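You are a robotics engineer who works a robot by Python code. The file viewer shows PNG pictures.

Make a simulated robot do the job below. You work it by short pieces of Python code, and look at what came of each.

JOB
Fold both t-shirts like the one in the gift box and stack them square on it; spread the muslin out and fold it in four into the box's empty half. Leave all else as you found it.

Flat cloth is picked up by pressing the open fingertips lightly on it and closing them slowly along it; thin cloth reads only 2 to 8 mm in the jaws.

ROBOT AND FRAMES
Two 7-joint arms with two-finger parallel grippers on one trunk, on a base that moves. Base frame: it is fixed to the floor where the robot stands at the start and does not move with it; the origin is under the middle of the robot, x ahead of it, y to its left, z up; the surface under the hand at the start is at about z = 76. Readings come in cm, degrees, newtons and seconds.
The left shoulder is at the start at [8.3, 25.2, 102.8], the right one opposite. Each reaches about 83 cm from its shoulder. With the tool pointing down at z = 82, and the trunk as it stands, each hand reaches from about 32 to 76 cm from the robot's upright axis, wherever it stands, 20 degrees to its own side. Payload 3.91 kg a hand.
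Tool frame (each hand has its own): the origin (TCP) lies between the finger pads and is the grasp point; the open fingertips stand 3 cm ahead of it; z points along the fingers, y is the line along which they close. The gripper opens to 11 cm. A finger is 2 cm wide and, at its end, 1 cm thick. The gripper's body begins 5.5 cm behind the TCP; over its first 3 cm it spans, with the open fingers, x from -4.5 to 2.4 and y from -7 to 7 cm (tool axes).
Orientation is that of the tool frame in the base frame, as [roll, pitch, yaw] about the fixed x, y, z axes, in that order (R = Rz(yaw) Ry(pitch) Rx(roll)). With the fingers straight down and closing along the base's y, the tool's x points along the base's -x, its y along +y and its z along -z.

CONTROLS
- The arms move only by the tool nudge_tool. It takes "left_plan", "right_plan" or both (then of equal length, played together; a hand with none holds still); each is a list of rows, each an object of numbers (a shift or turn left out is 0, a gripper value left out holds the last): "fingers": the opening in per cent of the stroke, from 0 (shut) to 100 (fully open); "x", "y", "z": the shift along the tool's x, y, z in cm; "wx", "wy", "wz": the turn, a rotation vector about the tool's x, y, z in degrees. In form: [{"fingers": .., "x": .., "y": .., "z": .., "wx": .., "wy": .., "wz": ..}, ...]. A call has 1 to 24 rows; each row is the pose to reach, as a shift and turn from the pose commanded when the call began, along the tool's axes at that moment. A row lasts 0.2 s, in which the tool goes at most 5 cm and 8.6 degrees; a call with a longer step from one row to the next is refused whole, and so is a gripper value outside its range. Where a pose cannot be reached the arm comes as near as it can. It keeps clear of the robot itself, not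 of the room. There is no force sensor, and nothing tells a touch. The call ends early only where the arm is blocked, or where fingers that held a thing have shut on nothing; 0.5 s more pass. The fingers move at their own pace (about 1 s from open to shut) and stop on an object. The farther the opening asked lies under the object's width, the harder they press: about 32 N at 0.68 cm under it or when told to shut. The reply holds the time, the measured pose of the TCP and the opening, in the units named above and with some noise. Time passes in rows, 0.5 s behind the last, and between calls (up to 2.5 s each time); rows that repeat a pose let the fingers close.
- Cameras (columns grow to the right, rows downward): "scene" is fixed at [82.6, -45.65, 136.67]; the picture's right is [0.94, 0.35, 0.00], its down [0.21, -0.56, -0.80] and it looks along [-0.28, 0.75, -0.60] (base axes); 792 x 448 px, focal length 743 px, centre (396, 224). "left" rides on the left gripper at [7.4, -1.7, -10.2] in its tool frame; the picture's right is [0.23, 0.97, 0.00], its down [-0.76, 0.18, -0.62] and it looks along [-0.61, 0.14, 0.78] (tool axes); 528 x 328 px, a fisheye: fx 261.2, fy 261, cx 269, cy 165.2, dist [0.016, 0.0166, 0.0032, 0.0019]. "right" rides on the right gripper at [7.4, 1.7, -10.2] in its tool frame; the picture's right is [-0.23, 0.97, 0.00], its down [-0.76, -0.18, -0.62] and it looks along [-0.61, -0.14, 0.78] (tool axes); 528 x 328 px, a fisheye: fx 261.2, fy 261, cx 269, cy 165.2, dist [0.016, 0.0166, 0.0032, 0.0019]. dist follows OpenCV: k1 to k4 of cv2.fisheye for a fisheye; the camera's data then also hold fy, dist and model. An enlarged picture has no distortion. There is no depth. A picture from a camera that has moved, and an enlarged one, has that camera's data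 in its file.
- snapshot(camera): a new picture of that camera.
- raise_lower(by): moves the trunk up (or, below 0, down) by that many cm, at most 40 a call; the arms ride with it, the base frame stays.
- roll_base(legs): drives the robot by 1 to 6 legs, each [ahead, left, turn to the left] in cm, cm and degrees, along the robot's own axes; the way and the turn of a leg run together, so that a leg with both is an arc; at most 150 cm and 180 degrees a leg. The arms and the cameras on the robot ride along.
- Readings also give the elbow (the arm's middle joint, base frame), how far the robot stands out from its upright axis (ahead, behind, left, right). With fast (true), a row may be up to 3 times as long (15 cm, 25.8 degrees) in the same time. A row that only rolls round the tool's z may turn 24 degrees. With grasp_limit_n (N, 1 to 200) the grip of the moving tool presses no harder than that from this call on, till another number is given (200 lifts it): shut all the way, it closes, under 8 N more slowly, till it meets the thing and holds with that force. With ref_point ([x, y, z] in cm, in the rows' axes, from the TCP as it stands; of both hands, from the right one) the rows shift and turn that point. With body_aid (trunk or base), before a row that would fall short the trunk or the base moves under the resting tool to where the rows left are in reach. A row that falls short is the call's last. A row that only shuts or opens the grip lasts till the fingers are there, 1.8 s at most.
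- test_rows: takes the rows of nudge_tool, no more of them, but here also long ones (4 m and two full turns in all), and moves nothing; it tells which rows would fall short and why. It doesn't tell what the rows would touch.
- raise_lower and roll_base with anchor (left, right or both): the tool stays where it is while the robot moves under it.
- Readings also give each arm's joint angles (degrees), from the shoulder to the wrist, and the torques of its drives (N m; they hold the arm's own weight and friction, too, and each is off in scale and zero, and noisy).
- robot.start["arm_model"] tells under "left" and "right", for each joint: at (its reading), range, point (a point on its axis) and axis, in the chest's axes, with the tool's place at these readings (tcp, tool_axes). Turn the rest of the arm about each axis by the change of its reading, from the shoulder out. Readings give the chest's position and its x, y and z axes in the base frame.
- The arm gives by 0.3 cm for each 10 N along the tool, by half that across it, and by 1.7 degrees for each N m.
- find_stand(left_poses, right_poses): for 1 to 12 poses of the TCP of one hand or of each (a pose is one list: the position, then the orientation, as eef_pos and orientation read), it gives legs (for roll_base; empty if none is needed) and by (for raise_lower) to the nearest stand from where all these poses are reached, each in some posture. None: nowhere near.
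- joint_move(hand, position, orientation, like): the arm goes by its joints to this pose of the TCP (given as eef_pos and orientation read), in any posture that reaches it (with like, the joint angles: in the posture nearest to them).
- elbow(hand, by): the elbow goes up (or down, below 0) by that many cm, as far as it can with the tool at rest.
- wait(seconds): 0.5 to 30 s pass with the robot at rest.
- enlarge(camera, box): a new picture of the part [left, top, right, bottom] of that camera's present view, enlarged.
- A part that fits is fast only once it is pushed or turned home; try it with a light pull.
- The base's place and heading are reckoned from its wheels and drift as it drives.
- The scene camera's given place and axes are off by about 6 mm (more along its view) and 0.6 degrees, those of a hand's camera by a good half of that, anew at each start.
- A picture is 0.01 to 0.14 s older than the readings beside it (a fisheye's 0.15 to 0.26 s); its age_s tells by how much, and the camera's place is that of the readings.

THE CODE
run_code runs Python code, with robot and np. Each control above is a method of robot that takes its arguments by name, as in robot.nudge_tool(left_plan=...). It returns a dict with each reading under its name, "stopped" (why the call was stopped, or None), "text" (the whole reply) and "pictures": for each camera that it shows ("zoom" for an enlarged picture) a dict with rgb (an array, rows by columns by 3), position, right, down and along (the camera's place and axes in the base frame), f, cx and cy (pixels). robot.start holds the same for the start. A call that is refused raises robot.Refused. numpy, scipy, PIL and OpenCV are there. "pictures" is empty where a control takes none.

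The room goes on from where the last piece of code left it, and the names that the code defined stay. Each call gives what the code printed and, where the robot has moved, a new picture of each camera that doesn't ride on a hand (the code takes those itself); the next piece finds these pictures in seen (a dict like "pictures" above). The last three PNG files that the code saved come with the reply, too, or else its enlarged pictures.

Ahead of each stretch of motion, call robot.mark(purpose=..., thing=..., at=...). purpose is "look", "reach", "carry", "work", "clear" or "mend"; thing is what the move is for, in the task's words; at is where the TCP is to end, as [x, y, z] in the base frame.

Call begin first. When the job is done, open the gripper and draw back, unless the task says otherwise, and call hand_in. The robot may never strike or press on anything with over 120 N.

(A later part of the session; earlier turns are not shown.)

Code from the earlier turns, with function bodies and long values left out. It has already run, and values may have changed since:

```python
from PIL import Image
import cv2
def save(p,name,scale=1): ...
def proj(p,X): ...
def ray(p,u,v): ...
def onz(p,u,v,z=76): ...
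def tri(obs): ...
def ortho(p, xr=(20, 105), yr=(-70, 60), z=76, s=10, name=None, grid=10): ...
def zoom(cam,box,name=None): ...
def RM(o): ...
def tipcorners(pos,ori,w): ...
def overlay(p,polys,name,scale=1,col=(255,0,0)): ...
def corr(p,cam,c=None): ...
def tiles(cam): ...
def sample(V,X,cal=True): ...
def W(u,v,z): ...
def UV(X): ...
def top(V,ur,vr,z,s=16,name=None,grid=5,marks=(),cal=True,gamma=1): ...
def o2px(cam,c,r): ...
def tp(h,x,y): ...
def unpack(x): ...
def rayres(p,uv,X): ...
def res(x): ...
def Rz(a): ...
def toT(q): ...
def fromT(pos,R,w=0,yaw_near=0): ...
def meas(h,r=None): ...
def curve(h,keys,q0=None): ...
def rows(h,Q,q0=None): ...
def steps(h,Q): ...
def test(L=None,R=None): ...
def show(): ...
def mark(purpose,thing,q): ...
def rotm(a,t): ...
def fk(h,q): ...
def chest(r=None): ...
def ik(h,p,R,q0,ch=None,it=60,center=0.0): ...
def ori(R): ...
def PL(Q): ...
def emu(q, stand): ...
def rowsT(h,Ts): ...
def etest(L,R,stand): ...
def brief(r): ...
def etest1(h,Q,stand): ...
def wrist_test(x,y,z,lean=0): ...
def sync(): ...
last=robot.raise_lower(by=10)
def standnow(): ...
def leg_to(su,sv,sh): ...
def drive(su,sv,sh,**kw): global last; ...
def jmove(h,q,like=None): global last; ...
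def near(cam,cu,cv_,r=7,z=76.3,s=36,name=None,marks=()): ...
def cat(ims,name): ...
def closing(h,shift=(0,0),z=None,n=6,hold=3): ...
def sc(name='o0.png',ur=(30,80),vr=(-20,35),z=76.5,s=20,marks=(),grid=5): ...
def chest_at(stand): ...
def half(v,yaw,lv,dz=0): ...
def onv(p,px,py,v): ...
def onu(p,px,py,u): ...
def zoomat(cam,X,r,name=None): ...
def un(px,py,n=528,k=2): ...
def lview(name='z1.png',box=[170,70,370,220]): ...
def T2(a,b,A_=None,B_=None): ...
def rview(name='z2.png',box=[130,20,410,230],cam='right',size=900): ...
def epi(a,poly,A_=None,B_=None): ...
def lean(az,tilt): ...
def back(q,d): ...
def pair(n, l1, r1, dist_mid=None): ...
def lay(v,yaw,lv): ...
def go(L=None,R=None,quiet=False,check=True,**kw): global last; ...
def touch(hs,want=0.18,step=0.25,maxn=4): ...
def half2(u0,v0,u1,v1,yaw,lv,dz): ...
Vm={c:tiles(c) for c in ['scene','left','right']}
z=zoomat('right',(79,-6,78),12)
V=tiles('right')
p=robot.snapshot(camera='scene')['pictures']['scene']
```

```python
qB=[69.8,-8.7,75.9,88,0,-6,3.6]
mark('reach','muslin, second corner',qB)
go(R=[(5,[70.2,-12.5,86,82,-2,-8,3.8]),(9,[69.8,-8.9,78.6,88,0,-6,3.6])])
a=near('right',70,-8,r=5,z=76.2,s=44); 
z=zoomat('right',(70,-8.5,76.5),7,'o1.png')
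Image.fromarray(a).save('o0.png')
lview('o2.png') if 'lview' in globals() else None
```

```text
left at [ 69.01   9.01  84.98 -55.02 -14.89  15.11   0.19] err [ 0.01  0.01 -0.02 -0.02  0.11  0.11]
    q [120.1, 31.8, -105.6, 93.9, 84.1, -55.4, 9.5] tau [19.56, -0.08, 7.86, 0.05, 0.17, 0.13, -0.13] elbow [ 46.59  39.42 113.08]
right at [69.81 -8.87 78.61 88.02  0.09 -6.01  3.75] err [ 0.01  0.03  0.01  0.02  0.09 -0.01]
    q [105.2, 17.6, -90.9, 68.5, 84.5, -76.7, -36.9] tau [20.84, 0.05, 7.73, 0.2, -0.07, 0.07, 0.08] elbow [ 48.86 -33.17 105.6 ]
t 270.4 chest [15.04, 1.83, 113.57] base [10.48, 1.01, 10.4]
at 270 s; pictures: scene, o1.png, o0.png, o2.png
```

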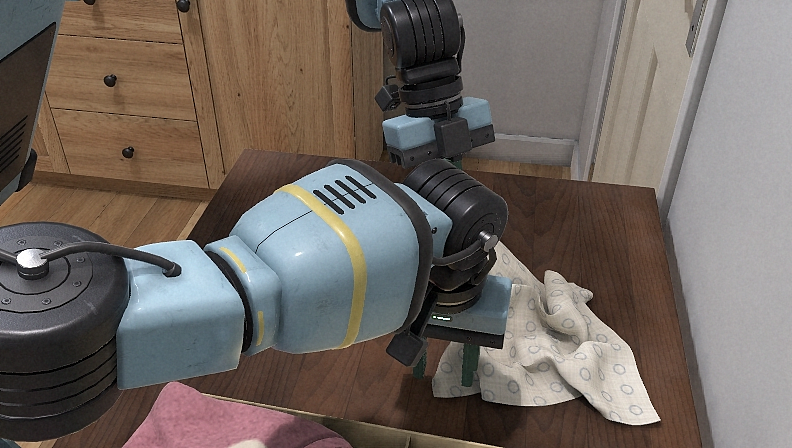

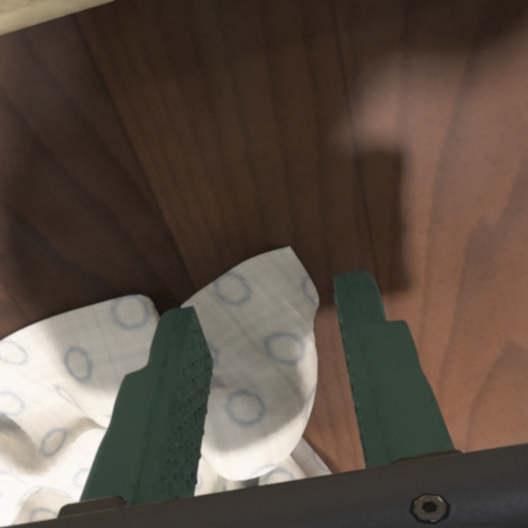

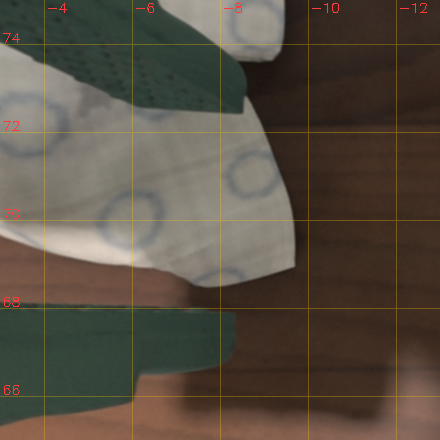

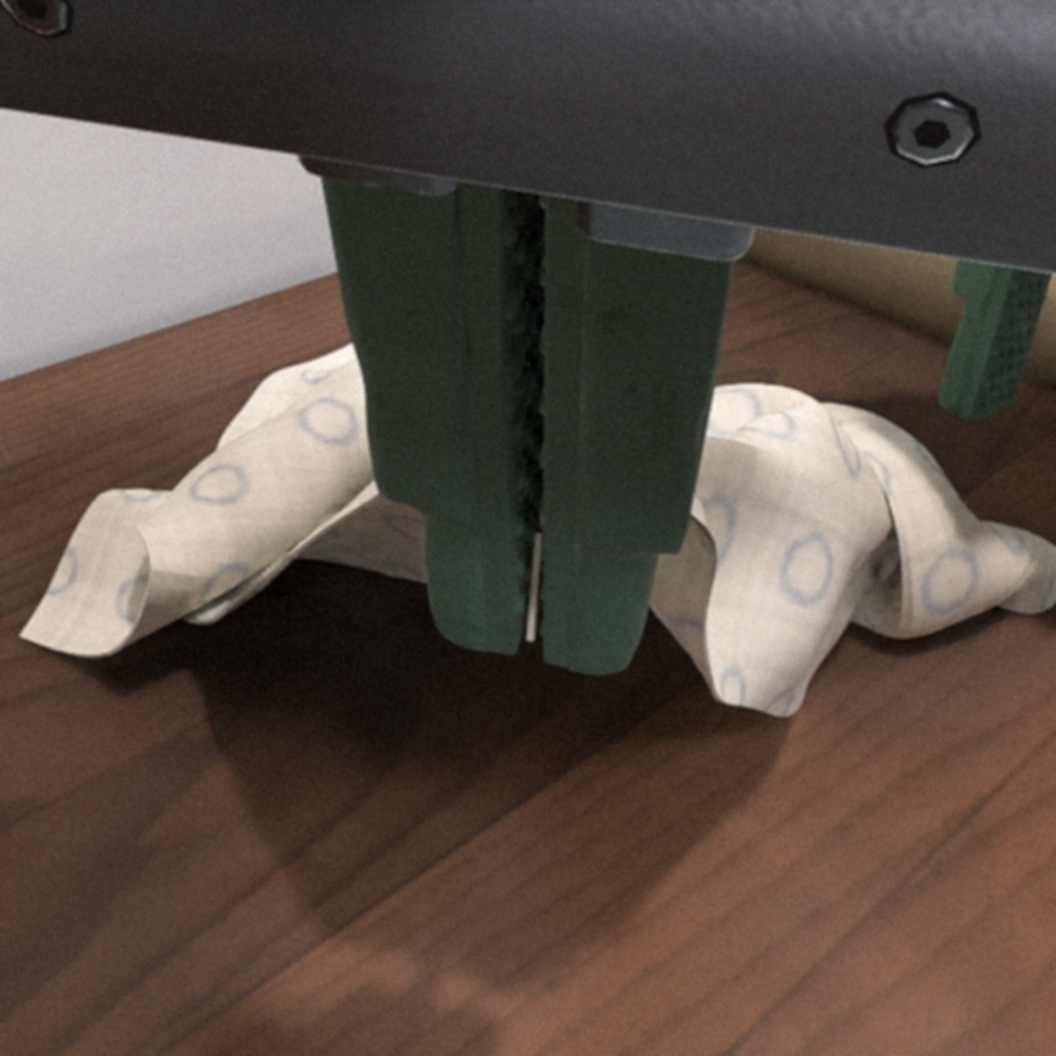

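```python
go(R=[(3,[69.8,-8.3,75.85,88,0,-6,3.6])],quiet=True)
touch(['right'])
go(R=closing('right',shift=(1.2,0)))
zoomat('right',(70,-8.5,76.5),7,'o1.png')
zoomat('scene',(70,-6,77),8,'o0.png')
```

```text
{'right': (np.float64(75.62), np.float64(0.27))}
left at [ 68.97   9.02  85.   -55.02 -14.89  15.11   0.19] err [-0.03  0.02  0.   -0.02  0.11  0.11]
    q [120.3, 31.9, -105.5, 94.1, 84.1, -55.5, 9.6] tau [19.23, 0.05, 7.54, 0.43, 0.13, 0.03, -0.14] elbow [ 46.61  39.5  113.  ]
right at [71.01 -8.25 75.62 88.02  0.19 -6.11  0.19] err [ 0.01  0.05  0.27  0.02  0.19 -0.11]
    q [103.6, 13.7, -92.5, 60.6, 85.1, -73.8, -40.8] tau [18.35, -0.12, 5.52, 0.17, -0.3, 0.09, 0.08] elbow [ 48.96 -30.94 104.19]
t 274.2 chest [14.99, 1.81, 113.42] base [10.48, 1.01, 10.4]
at 274 s; pictures: scene, o1.png, o0.png
```

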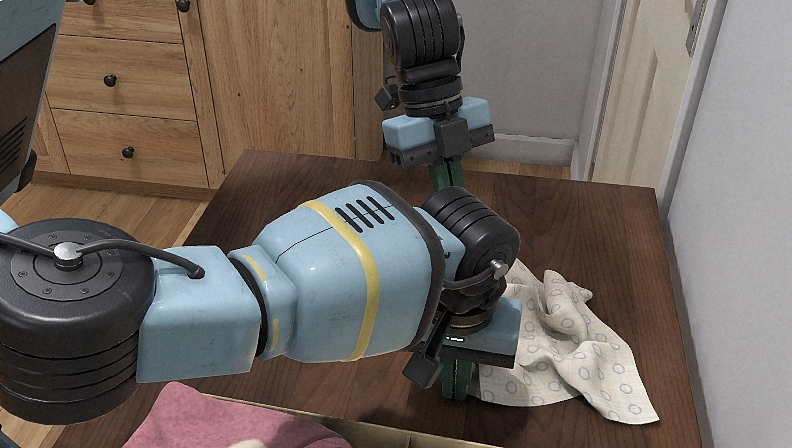

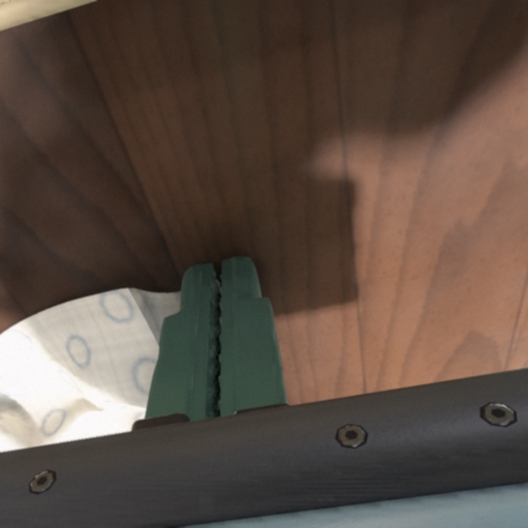

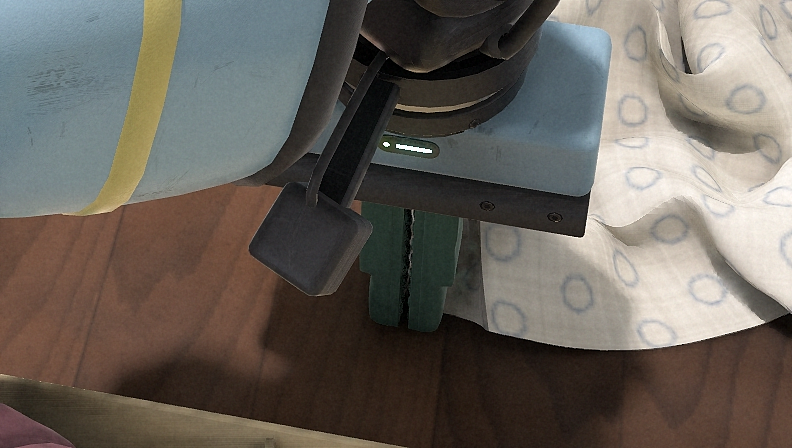

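```python
L=[(5,[70,15,92,-75,-20,8,0]),(13,[74,22,112,-88,-35,5,0])]
R=[(5,[71,-7,87,88,-12,-6,0]),(13,[74,-5,112,88,-35,-5,0])]
print(test(L,R))
print({k:last[k] for k in last if 'stand' in k or 'out' in k})
```

```text
Traceback (most recent call last):
  File "code103", line 3, in <module>
    print(test(L,R))
          ~~~~^^^^^
  File "code10", line 42, in test
    if L is not None: kw['left_plan']=rows('left',L)
                                      ~~~~^^^^^^^^^^
  File "code10", line 34, in rows
    p,R=toT(q); d=Rr.T@(p-p0); w=np.degrees(Rot.from_matrix(Rr.T@R).as_rotvec())
        ~~~^^^
  File "code10", line 7, in toT
    R=Rz(TH)@Rot.from_rotvec(np.radians([-q[5],q[4],0])).as_matrix()@Rz(q[3])@R0
                                          ~^^^
IndexError: tuple index out of range
at 274 s; pictures: none, as the robot has not moved
```

```python
print(last['text'][:1500])
mark('work','muslin, spread out',[74,-5,112,88,-35,-5,0])
go(L,R)
lview('o1.png'); rview('o2.png')
```

```text
time_s: 274.2
left_eef_pos: [65.36, 21.83, 87.8]
left_orientation: [176.3, 20.9, 134.6]
left_grip_width: 0.19
left_joint angles: [120.3, 31.9, -105.5, 94.1, 84.1, -55.5, 9.6]
left_joint torques: [19.23, 0.05, 7.54, 0.43, 0.13, 0.03, -0.14]
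left_elbow: [38.8, 47.2, 113.0]
right_eef_pos: [71.41, 4.27, 78.6]
right_orientation: [179.6, 6.1, -81.7]
right_grip_width: 0.19
right_joint angles: [103.6, 13.7, -92.5, 60.6, 85.1, -73.8, -40.8]
right_joint torques: [18.35, -0.12, 5.52, 0.17, -0.3, 0.09, 0.08]
right_elbow: [53.7, -21.69, 104.19]
right joints allow a turn about the tool's z of: [210.0, -130.0]
trunk travel left (down, up): [-38.9, 12.5]
robot x, y, heading: [10.48, 1.01, 10.4]
stands out: [67.0, 30.0, 48.0, 37.0]
chest position: [14.99, 1.81, 113.42]
chest axes: [[0.8701, 0.1598, -0.4662], [-0.1806, 0.9836, 0.0], [0.4585, 0.0842, 0.8847]]
left at [ 73.98  22.04 112.04 -88.01 -35.07   5.17   0.19] err [-0.02  0.04  0.04 -0.01 -0.07  0.17]
    q [146.5, 44.0, -100.5, 94.8, 87.2, -71.8, -35.5] tau [17.18, -2.92, 7.56, -1.69, -0.22, 0.14, -0.1] elbow [ 39.84  45.42 124.61]
right at [ 73.99  -5.03 112.    87.83 -35.08  -4.64   0.19] err [-0.01 -0.03  0.   -0.17 -0.08  0.36]
    q [135.3, 18.1, -84.5, 84.4, 75.1, -84.3, -20.7] tau [19.56, 0.89, 8.0, -2.63, -0.61, 0.28, 0.08] elbow [ 47.88 -33.51 122.6 ]
t 277.4 chest [15.05, 1.84, 113.5] base [10.48, 1.01, 10.4]
at 278 s; pictures: scene, o1.png, o2.png
```

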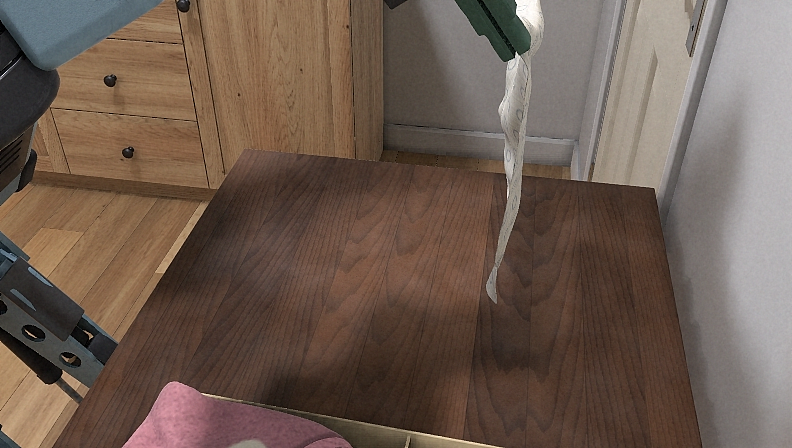

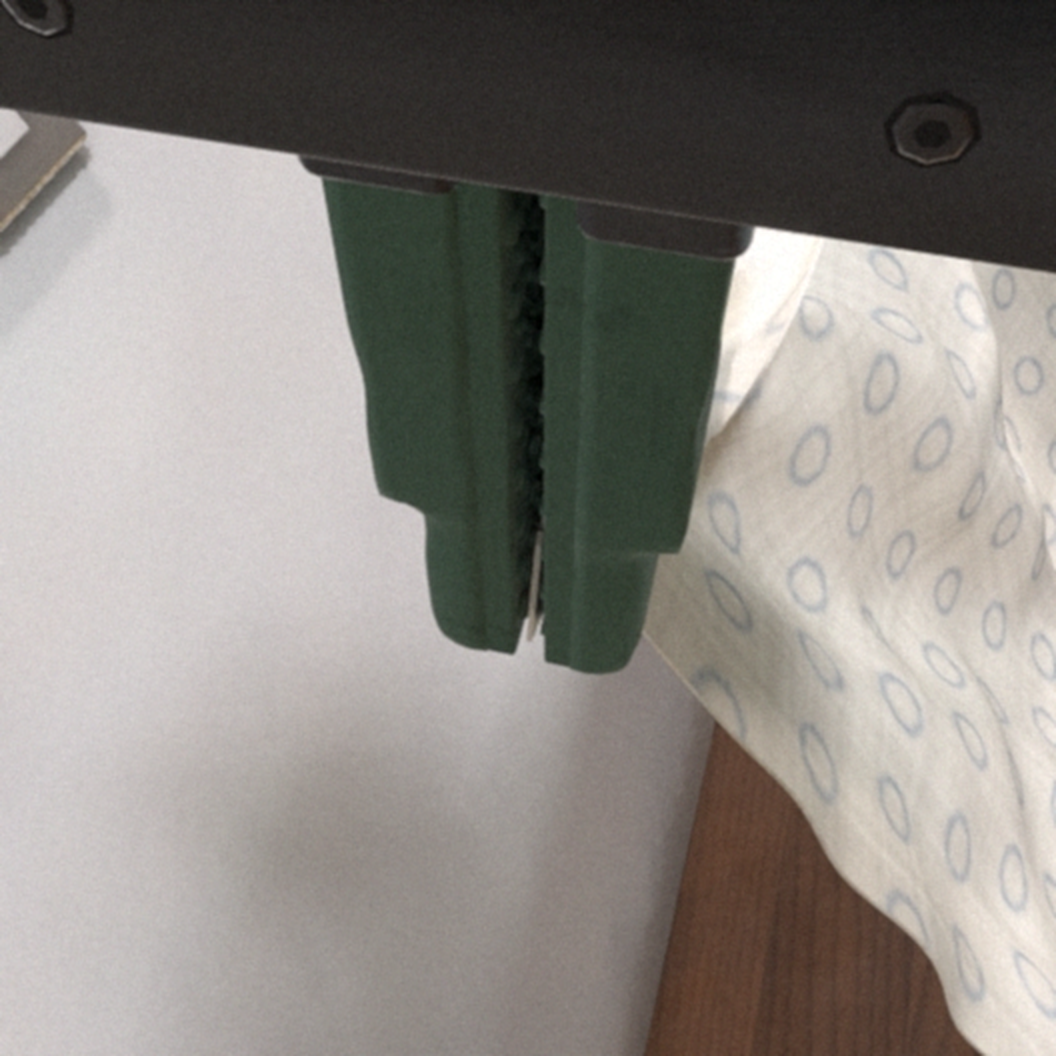

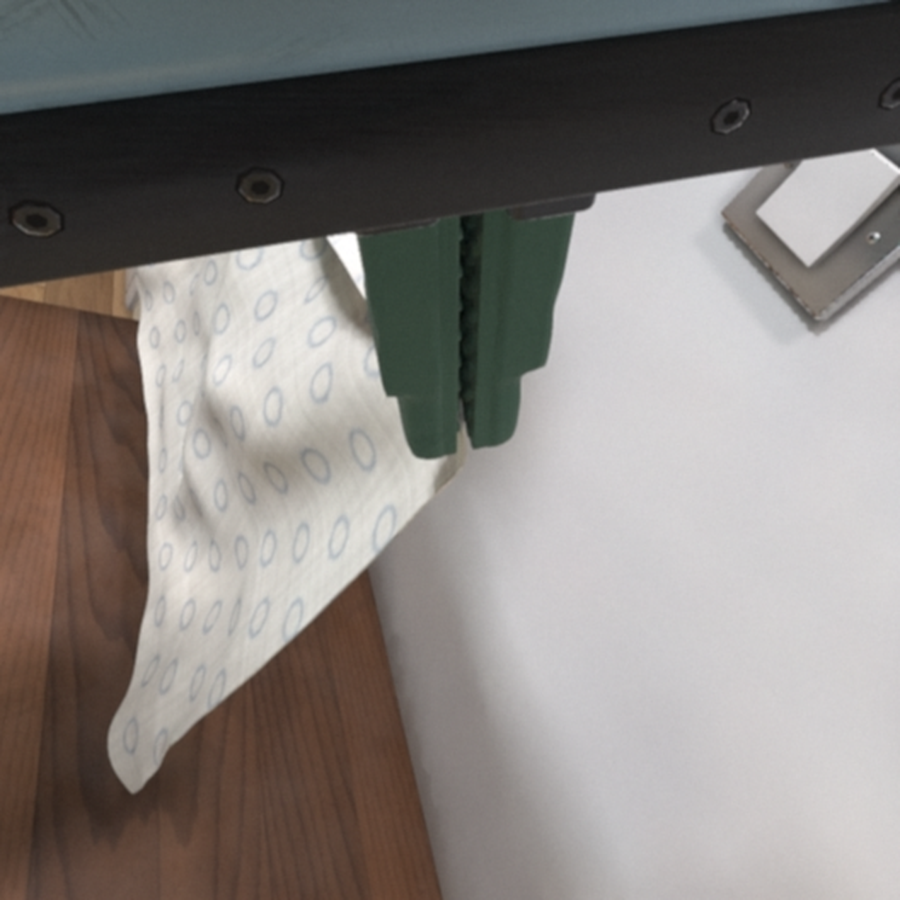

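```python
A=zoom('scene',[440,200,560,320],'o0.png'); A=corr(A,'scene')
p=robot.snapshot(camera='right')['pictures']['right']; q=robot.snapshot(camera='left')['pictures']['left']
im=np.vstack([p['rgb'][::-1,::-1],q['rgb'][::-1,::-1]]); Image.fromarray(im).resize((1056,1312),Image.LANCZOS).save('o1.png')
zoom('scene',[460,0,580,130],'o2.png')
```

```text
at 279 s; pictures: o0.png, o1.png, o2.png
```

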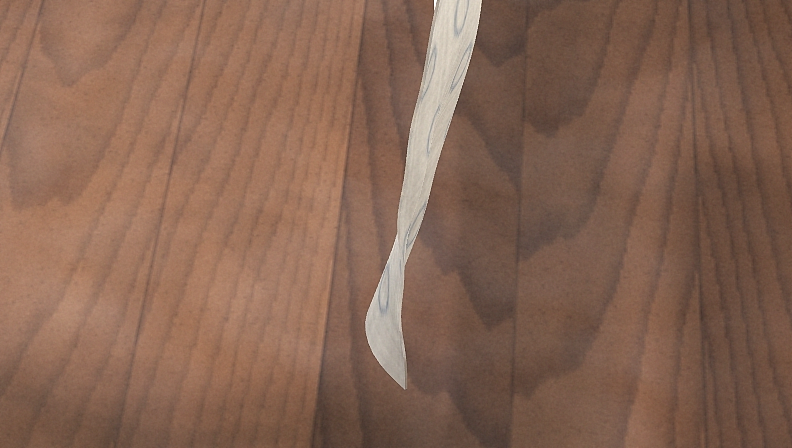

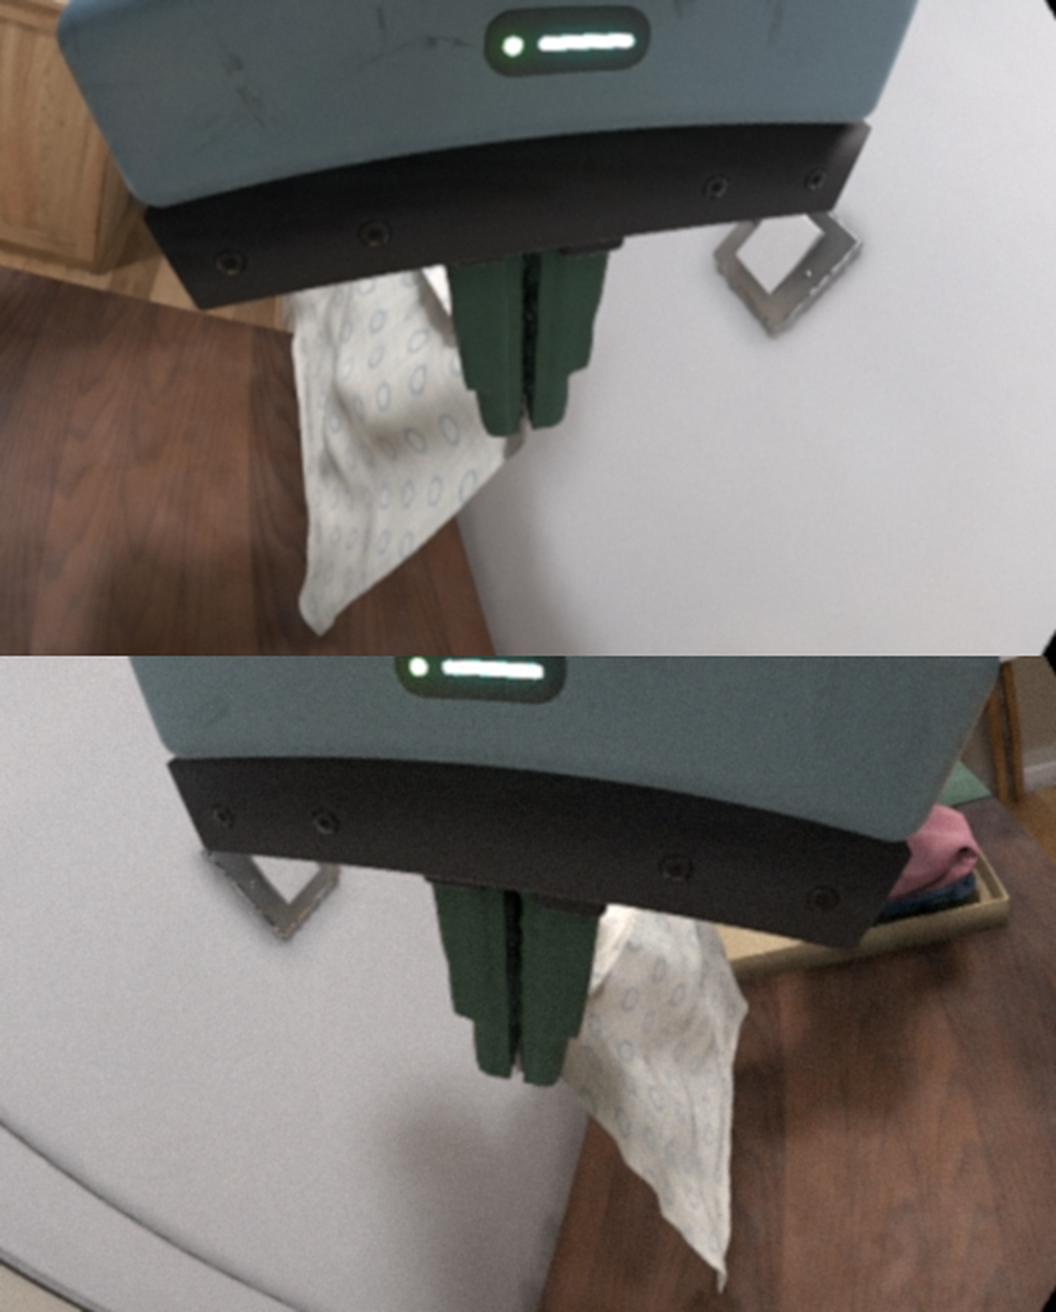

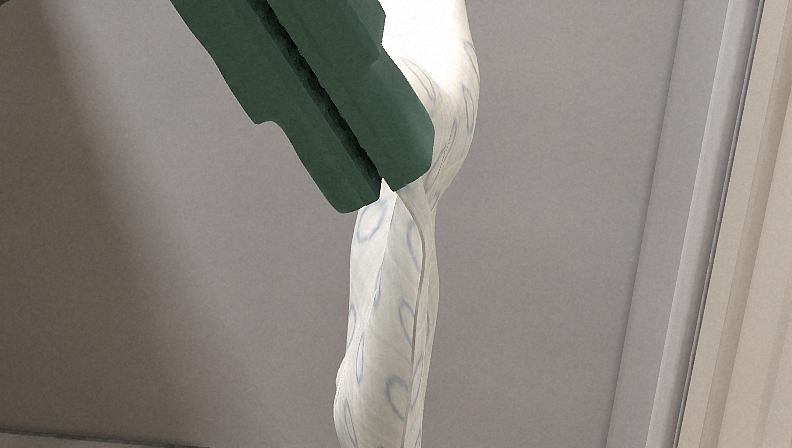

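```python
pr=corr(p,'right'); pl=corr(q,'left')
r_=lambda x,y:(527-x/2,327-y/2)
print('D',T2((406,389),r_(321,635),A,pr), T2(r_(747,1010-656),r_(321,635),pl,pr))
print('C',T2(r_(724,1290-656),r_(285,302),pl,pr))
def front(V,u,vr,zr,s=22):
    zs=zr[1]-np.arange(int((zr[1]-zr[0])*s))/s; vs=vr[1]-np.arange(int((vr[1]-vr[0])*s))/s
    Z_,V_=np.meshgrid(zs,vs,indexing='ij')
    X=W(np.full_like(Z_,u),V_,0.); X[...,2]=Z_
    im=np.ascontiguousarray(sample(V,X))
    for y in range(int(np.ceil(vr[0]/5)*5),int(vr[1])+1,5):
        c=int((vr[1]-y)*s); cv2.line(im,(c,0),(c,12),(255,0,0),1); cv2.putText(im,str(y),(c+2,24),0,0.45,(255,0,0),1)
    for y in range(int(np.ceil(zr[0]/5)*5),int(zr[1])+1,5):
        c=int((zr[1]-y)*s); cv2.line(im,(0,c),(12,c),(255,0,0),1); cv2.putText(im,str(y),(14,c+4),0,0.45,(255,0,0),1)
    return im
Vr=tiles('right'); Vl=tiles('left')
Image.fromarray(front(Vr,74,(-12,28),(76,116))).save('o0.png'); Image.fromarray(front(Vl,74,(-12,28),(76,116))).save('o1.png')
```

```text
D (array([74.82, -5.23, 85.94]), array([0.36, 0.36])) (array([75.19, -4.65, 83.97]), array([0.54, 0.54]))
C (array([73.12, 23.07, 89.51]), array([0.4, 0.4]))
at 279 s; pictures: o0.png, o1.png
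```

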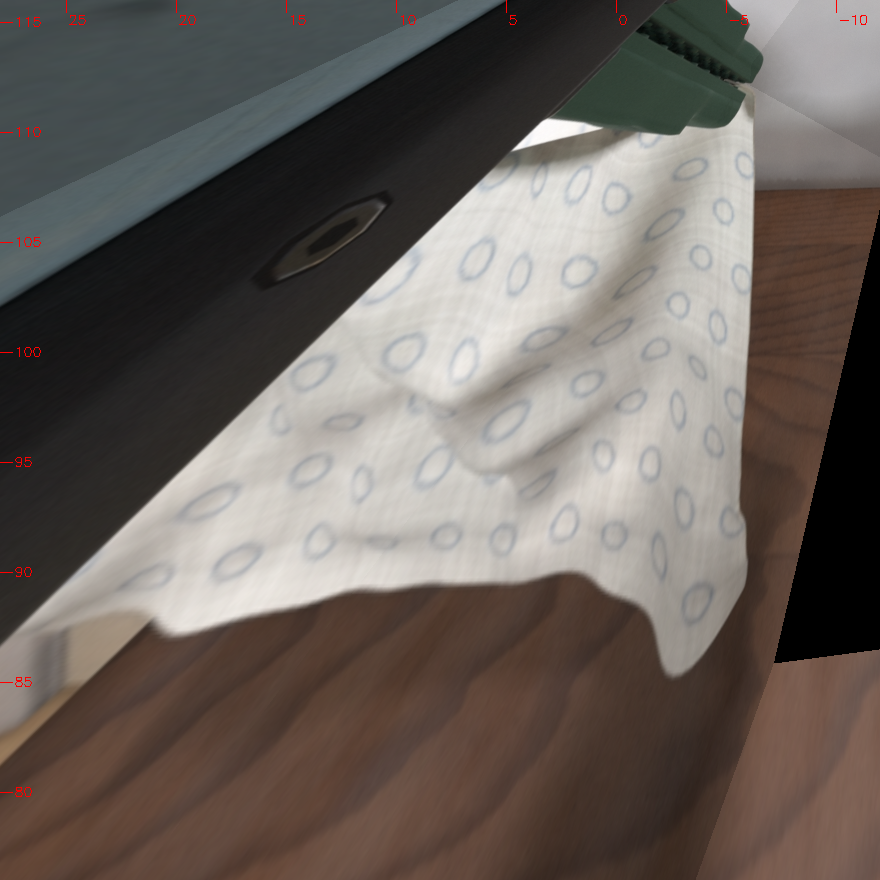

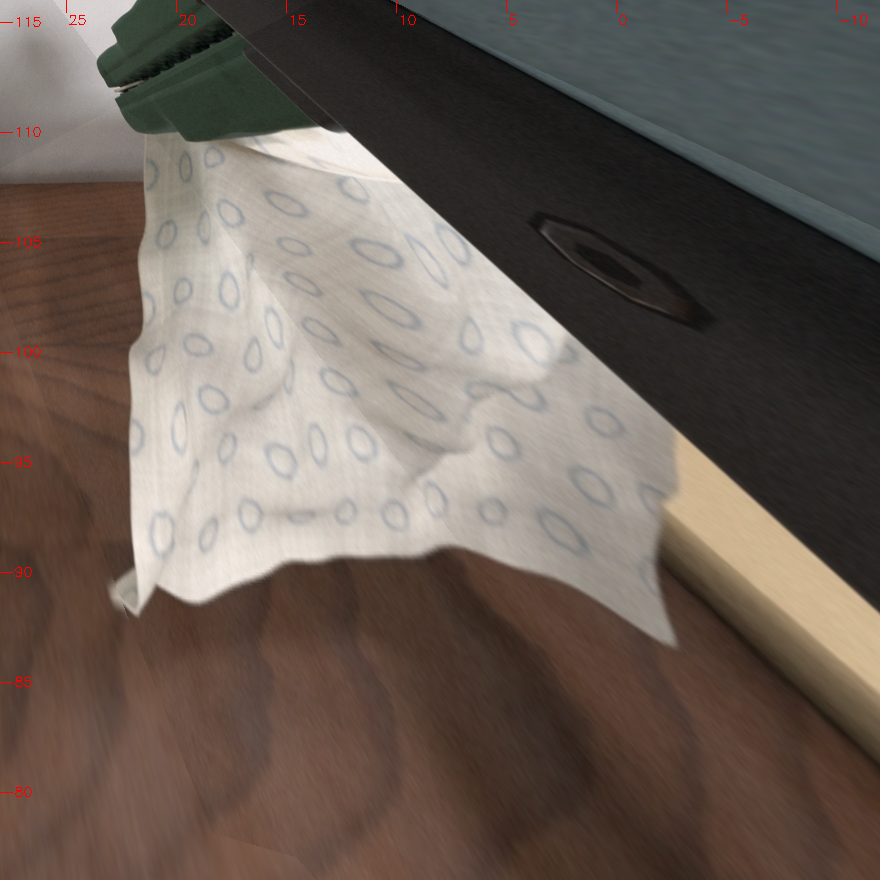

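```python
z1=zoomat('left',(73.1,22,90),7); z2=zoomat('right',(73.1,21,90),9)
Image.fromarray(np.hstack([cv2.resize(z1['rgb'][::-1,::-1],(700,700)),cv2.resize(z2['rgb'][::-1,::-1],(700,700))])).save('o0.png')
zoom('scene',[470,60,560,230],'o1.png')
s_=corr(robot.snapshot(camera='scene')['pictures']['scene'],'scene')
print(proj(s_,np.array([W(73.1,23,89.5),W(74,22,112),W(74,8,112),W(74,8,109),W(74,-5,112)])))
```

```text
[[507.4  126.77]
 [535.75 -54.82]
 [532.1   -8.1 ]
 [528.39  23.7 ]
 [527.45  51.39]]
at 279 s; pictures: o0.png, o1.png
```

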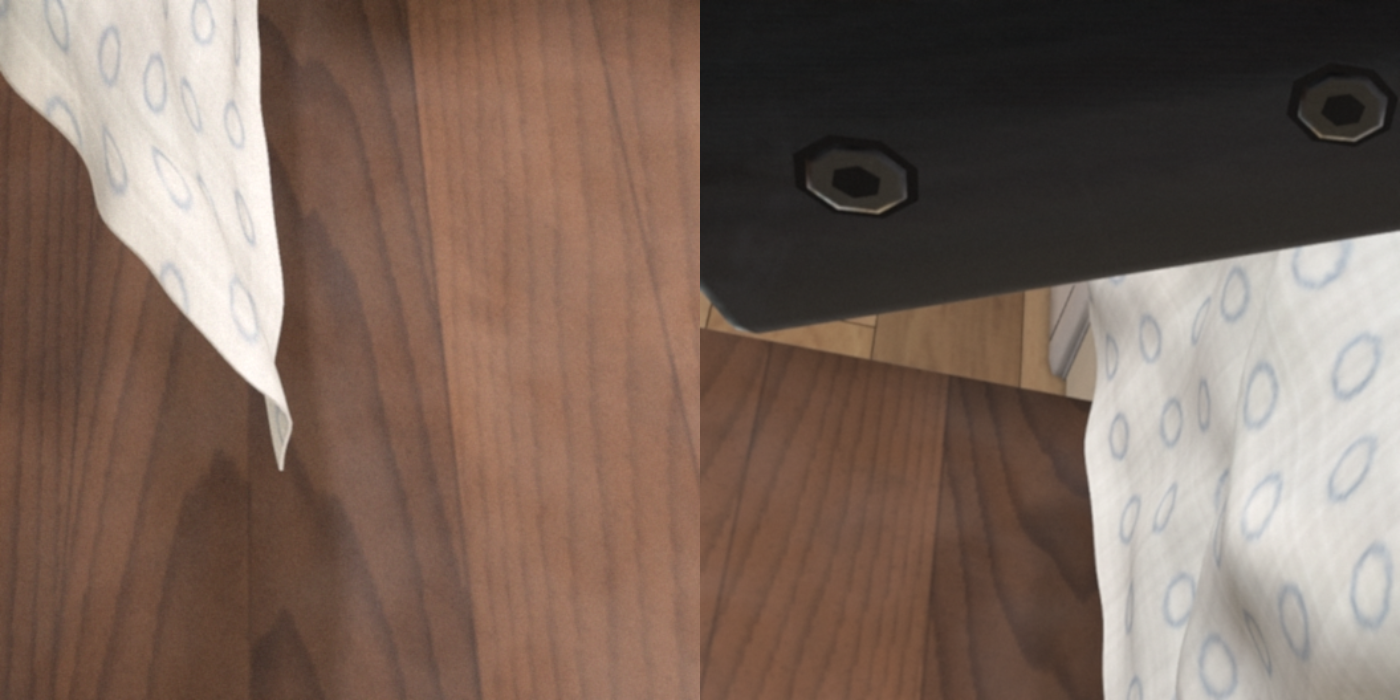

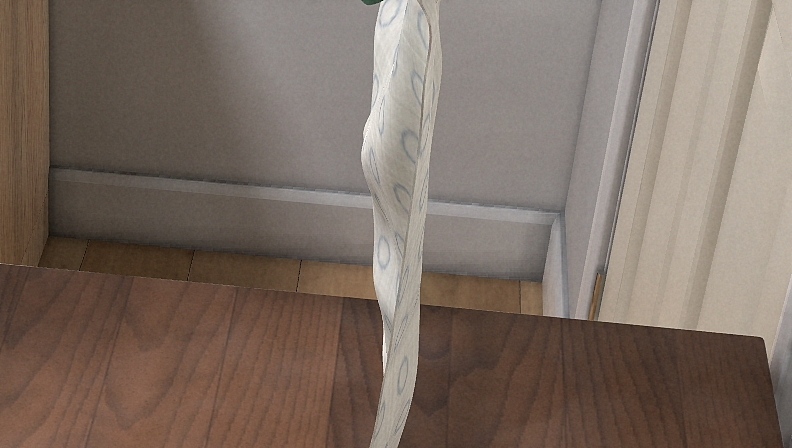

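```python
vl,vr_=23.9,-3.5
def both(keys):
    return [(k,[u,vl,z,-88,lu,4,0]) for k,u,z,lu in keys],[(k,[u,vr_,z-0.3*(z<90),88,lu,-4,0]) for k,u,z,lu in keys]
lay=[(6,59,109,-17),(12,45,105.5,0),(15,48,102.3,0),(19,57,95.5,0),(23,66.5,87,-5),(27,74.5,79.5,-10),(30,77.5,76.8,-12)]
L,R=both(lay)
QL,QR=curve('left',L),curve('right',R)
print(steps('left',QL),steps('right',QR))
fold=[(4,73,84,-12),(8,64,88,-15),(12,55.5,83,-24),(15,53,77.8,-30),(18,49.5,77.2,-22)]
L2,R2=both(fold); QL2,QR2=curve('left',L2,QL[-1]),curve('right',R2,QR[-1])
print(test(np.vstack([QL,QL2])[1::2],np.vstack([QR,QR2])[1::2]))
print(test(np.array([[58,24,90,-40,0,0,3],[58,22.5,76,0,0,0,3],[58,10,88,0,0,-5,0],[58,-2,78,0,0,-25,0],[58,-6,78,0,0,-20,0]]),None))
```

```text
(np.float64(3.224313882837592), np.float64(3.935560772433946)) (np.float64(3.2867371504758522), np.float64(3.9355607724339445))
every row is in reach
{'stopped': None, 'text': 'every row is in reach', 'every row is in reach': '', 'pictures': {}}
every row is in reach
{'stopped': None, 'text': 'every row is in reach', 'every row is in reach': '', 'pictures': {}}
at 279 s; pictures: scene
```

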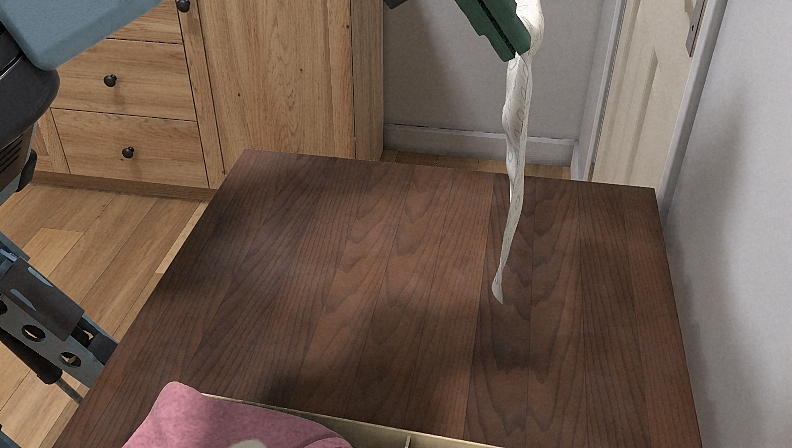

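```python
mark('work','muslin, spread out',[77.5,vr_,76.5,88,-12,-4,0])
go(*both([(6,59,109,-17),(12,44,105,0)]),quiet=True)
go(*both([(4,51.5,101.2,0),(8,59.5,95,0),(12,67.5,87,-5),(16,74.5,79.8,-10),(19,77.5,76.9,-12)]))
sc('o0.png',ur=(42,84),vr=(-12,32),s=20)
Vr=tiles('right'); Vl=tiles('left')
top(Vr,(42,84),(-12,32),76.3,s=20,name='o1.png'); top(Vl,(42,84),(-12,32),76.3,s=20,name='o2.png')
```

```text
left at [ 77.52  23.92  76.87 -88.15 -11.91   4.05   0.19] err [ 0.02  0.02 -0.03 -0.15  0.09  0.05]
    q [112.0, 29.8, -106.8, 62.3, 91.3, -58.0, -54.3] tau [21.69, 0.75, 5.97, -0.1, 0.03, -0.02, -0.08] elbow [ 46.93  38.44 108.49]
right at [ 77.51  -3.45  76.61  88.13 -11.92  -4.15   0.19] err [ 0.01  0.05  0.01  0.13  0.08 -0.15]
    q [104.4, 1.4, -92.4, 44.5, 76.6, -67.2, -42.2] tau [22.6, -0.61, 5.66, 0.5, -0.26, 0.18, 0.03] elbow [ 49.33 -23.8  104.62]
t 286.7 chest [15.06, 1.86, 113.4] base [10.48, 1.01, 10.4]
at 287 s; pictures: scene, o0.png, o1.png, o2.png
```

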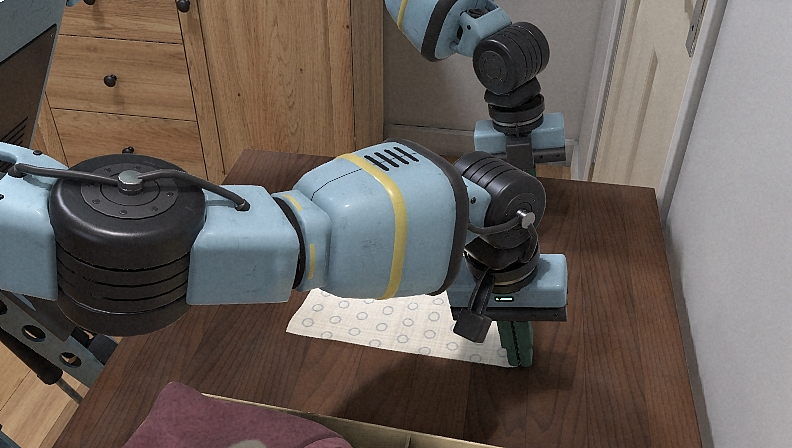

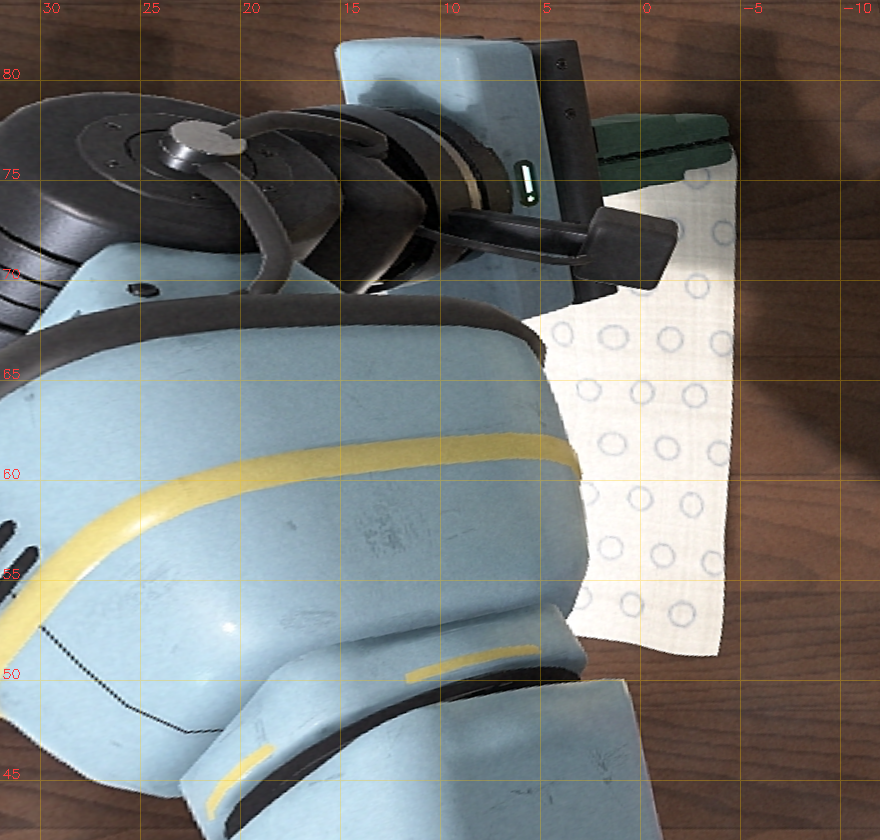

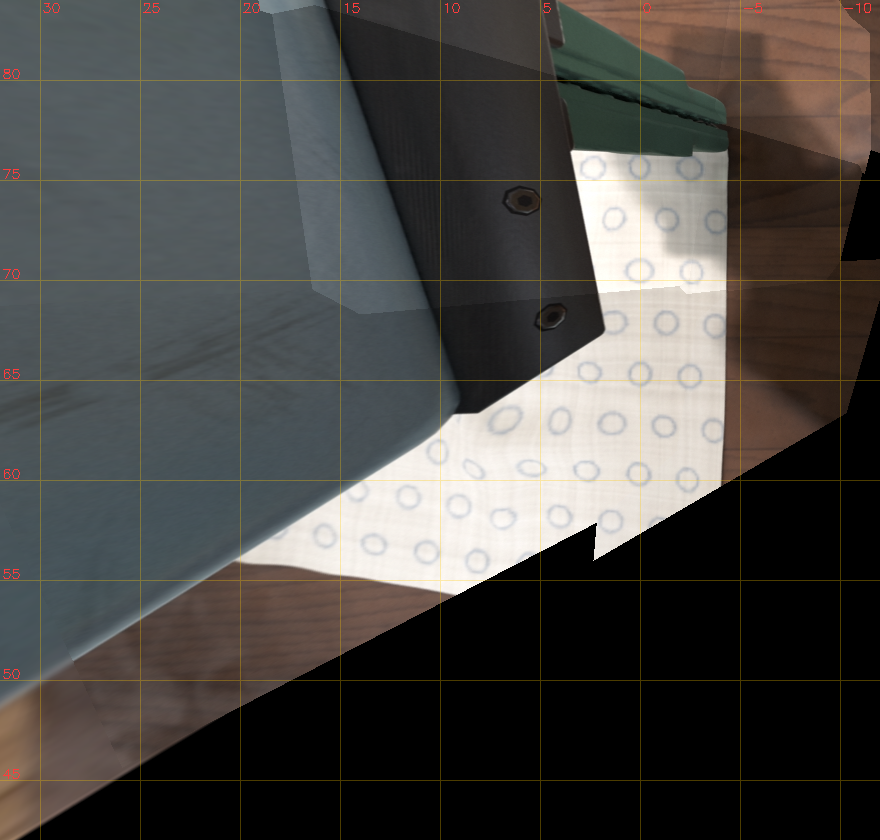

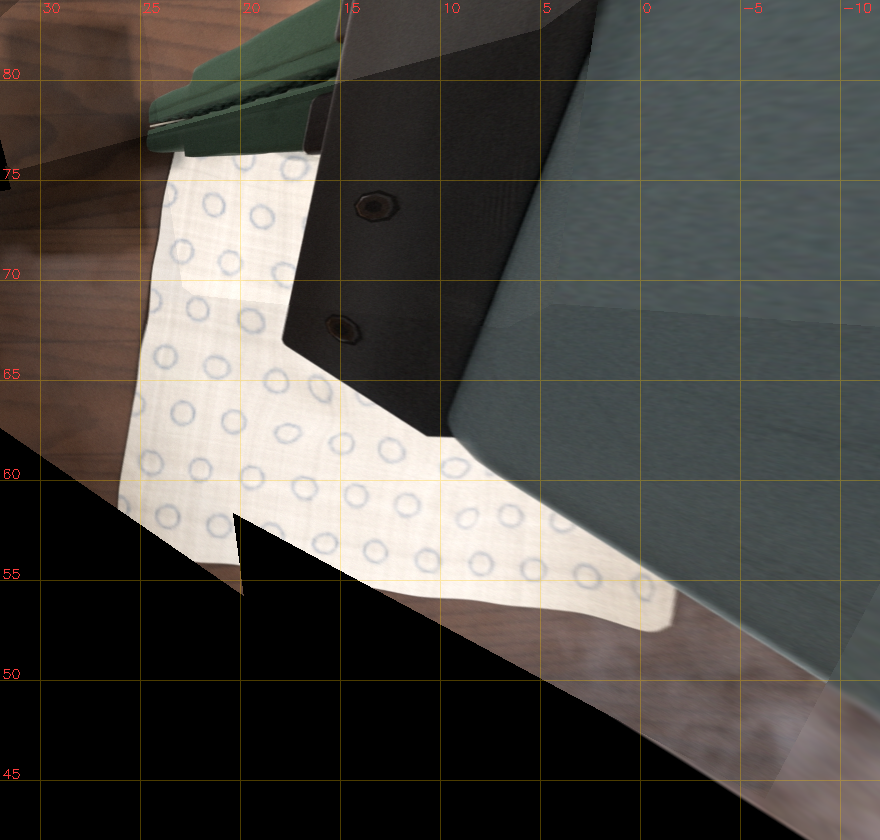

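```python
a=zoom('left',[170,10,430,200]); b=zoom('right',[110,10,370,200])
Image.fromarray(a['rgb'][::-1,::-1]).resize((1200,int(1200*a['rgb'].shape[0]/a['rgb'].shape[1])),Image.LANCZOS).save('o0.png')
Image.fromarray(b['rgb'][::-1,::-1]).resize((1200,int(1200*b['rgb'].shape[0]/b['rgb'].shape[1])),Image.LANCZOS).save('o1.png')
p=robot.snapshot(camera='right')['pictures']['right']; q=robot.snapshot(camera='left')['pictures']['left']
im=np.vstack([p['rgb'][::-1,::-1],q['rgb'][::-1,::-1]]); Image.fromarray(im).resize((1056,1312),Image.LANCZOS).save('o2.png')
```

```text
at 287 s; pictures: o0.png, o1.png, o2.png
```

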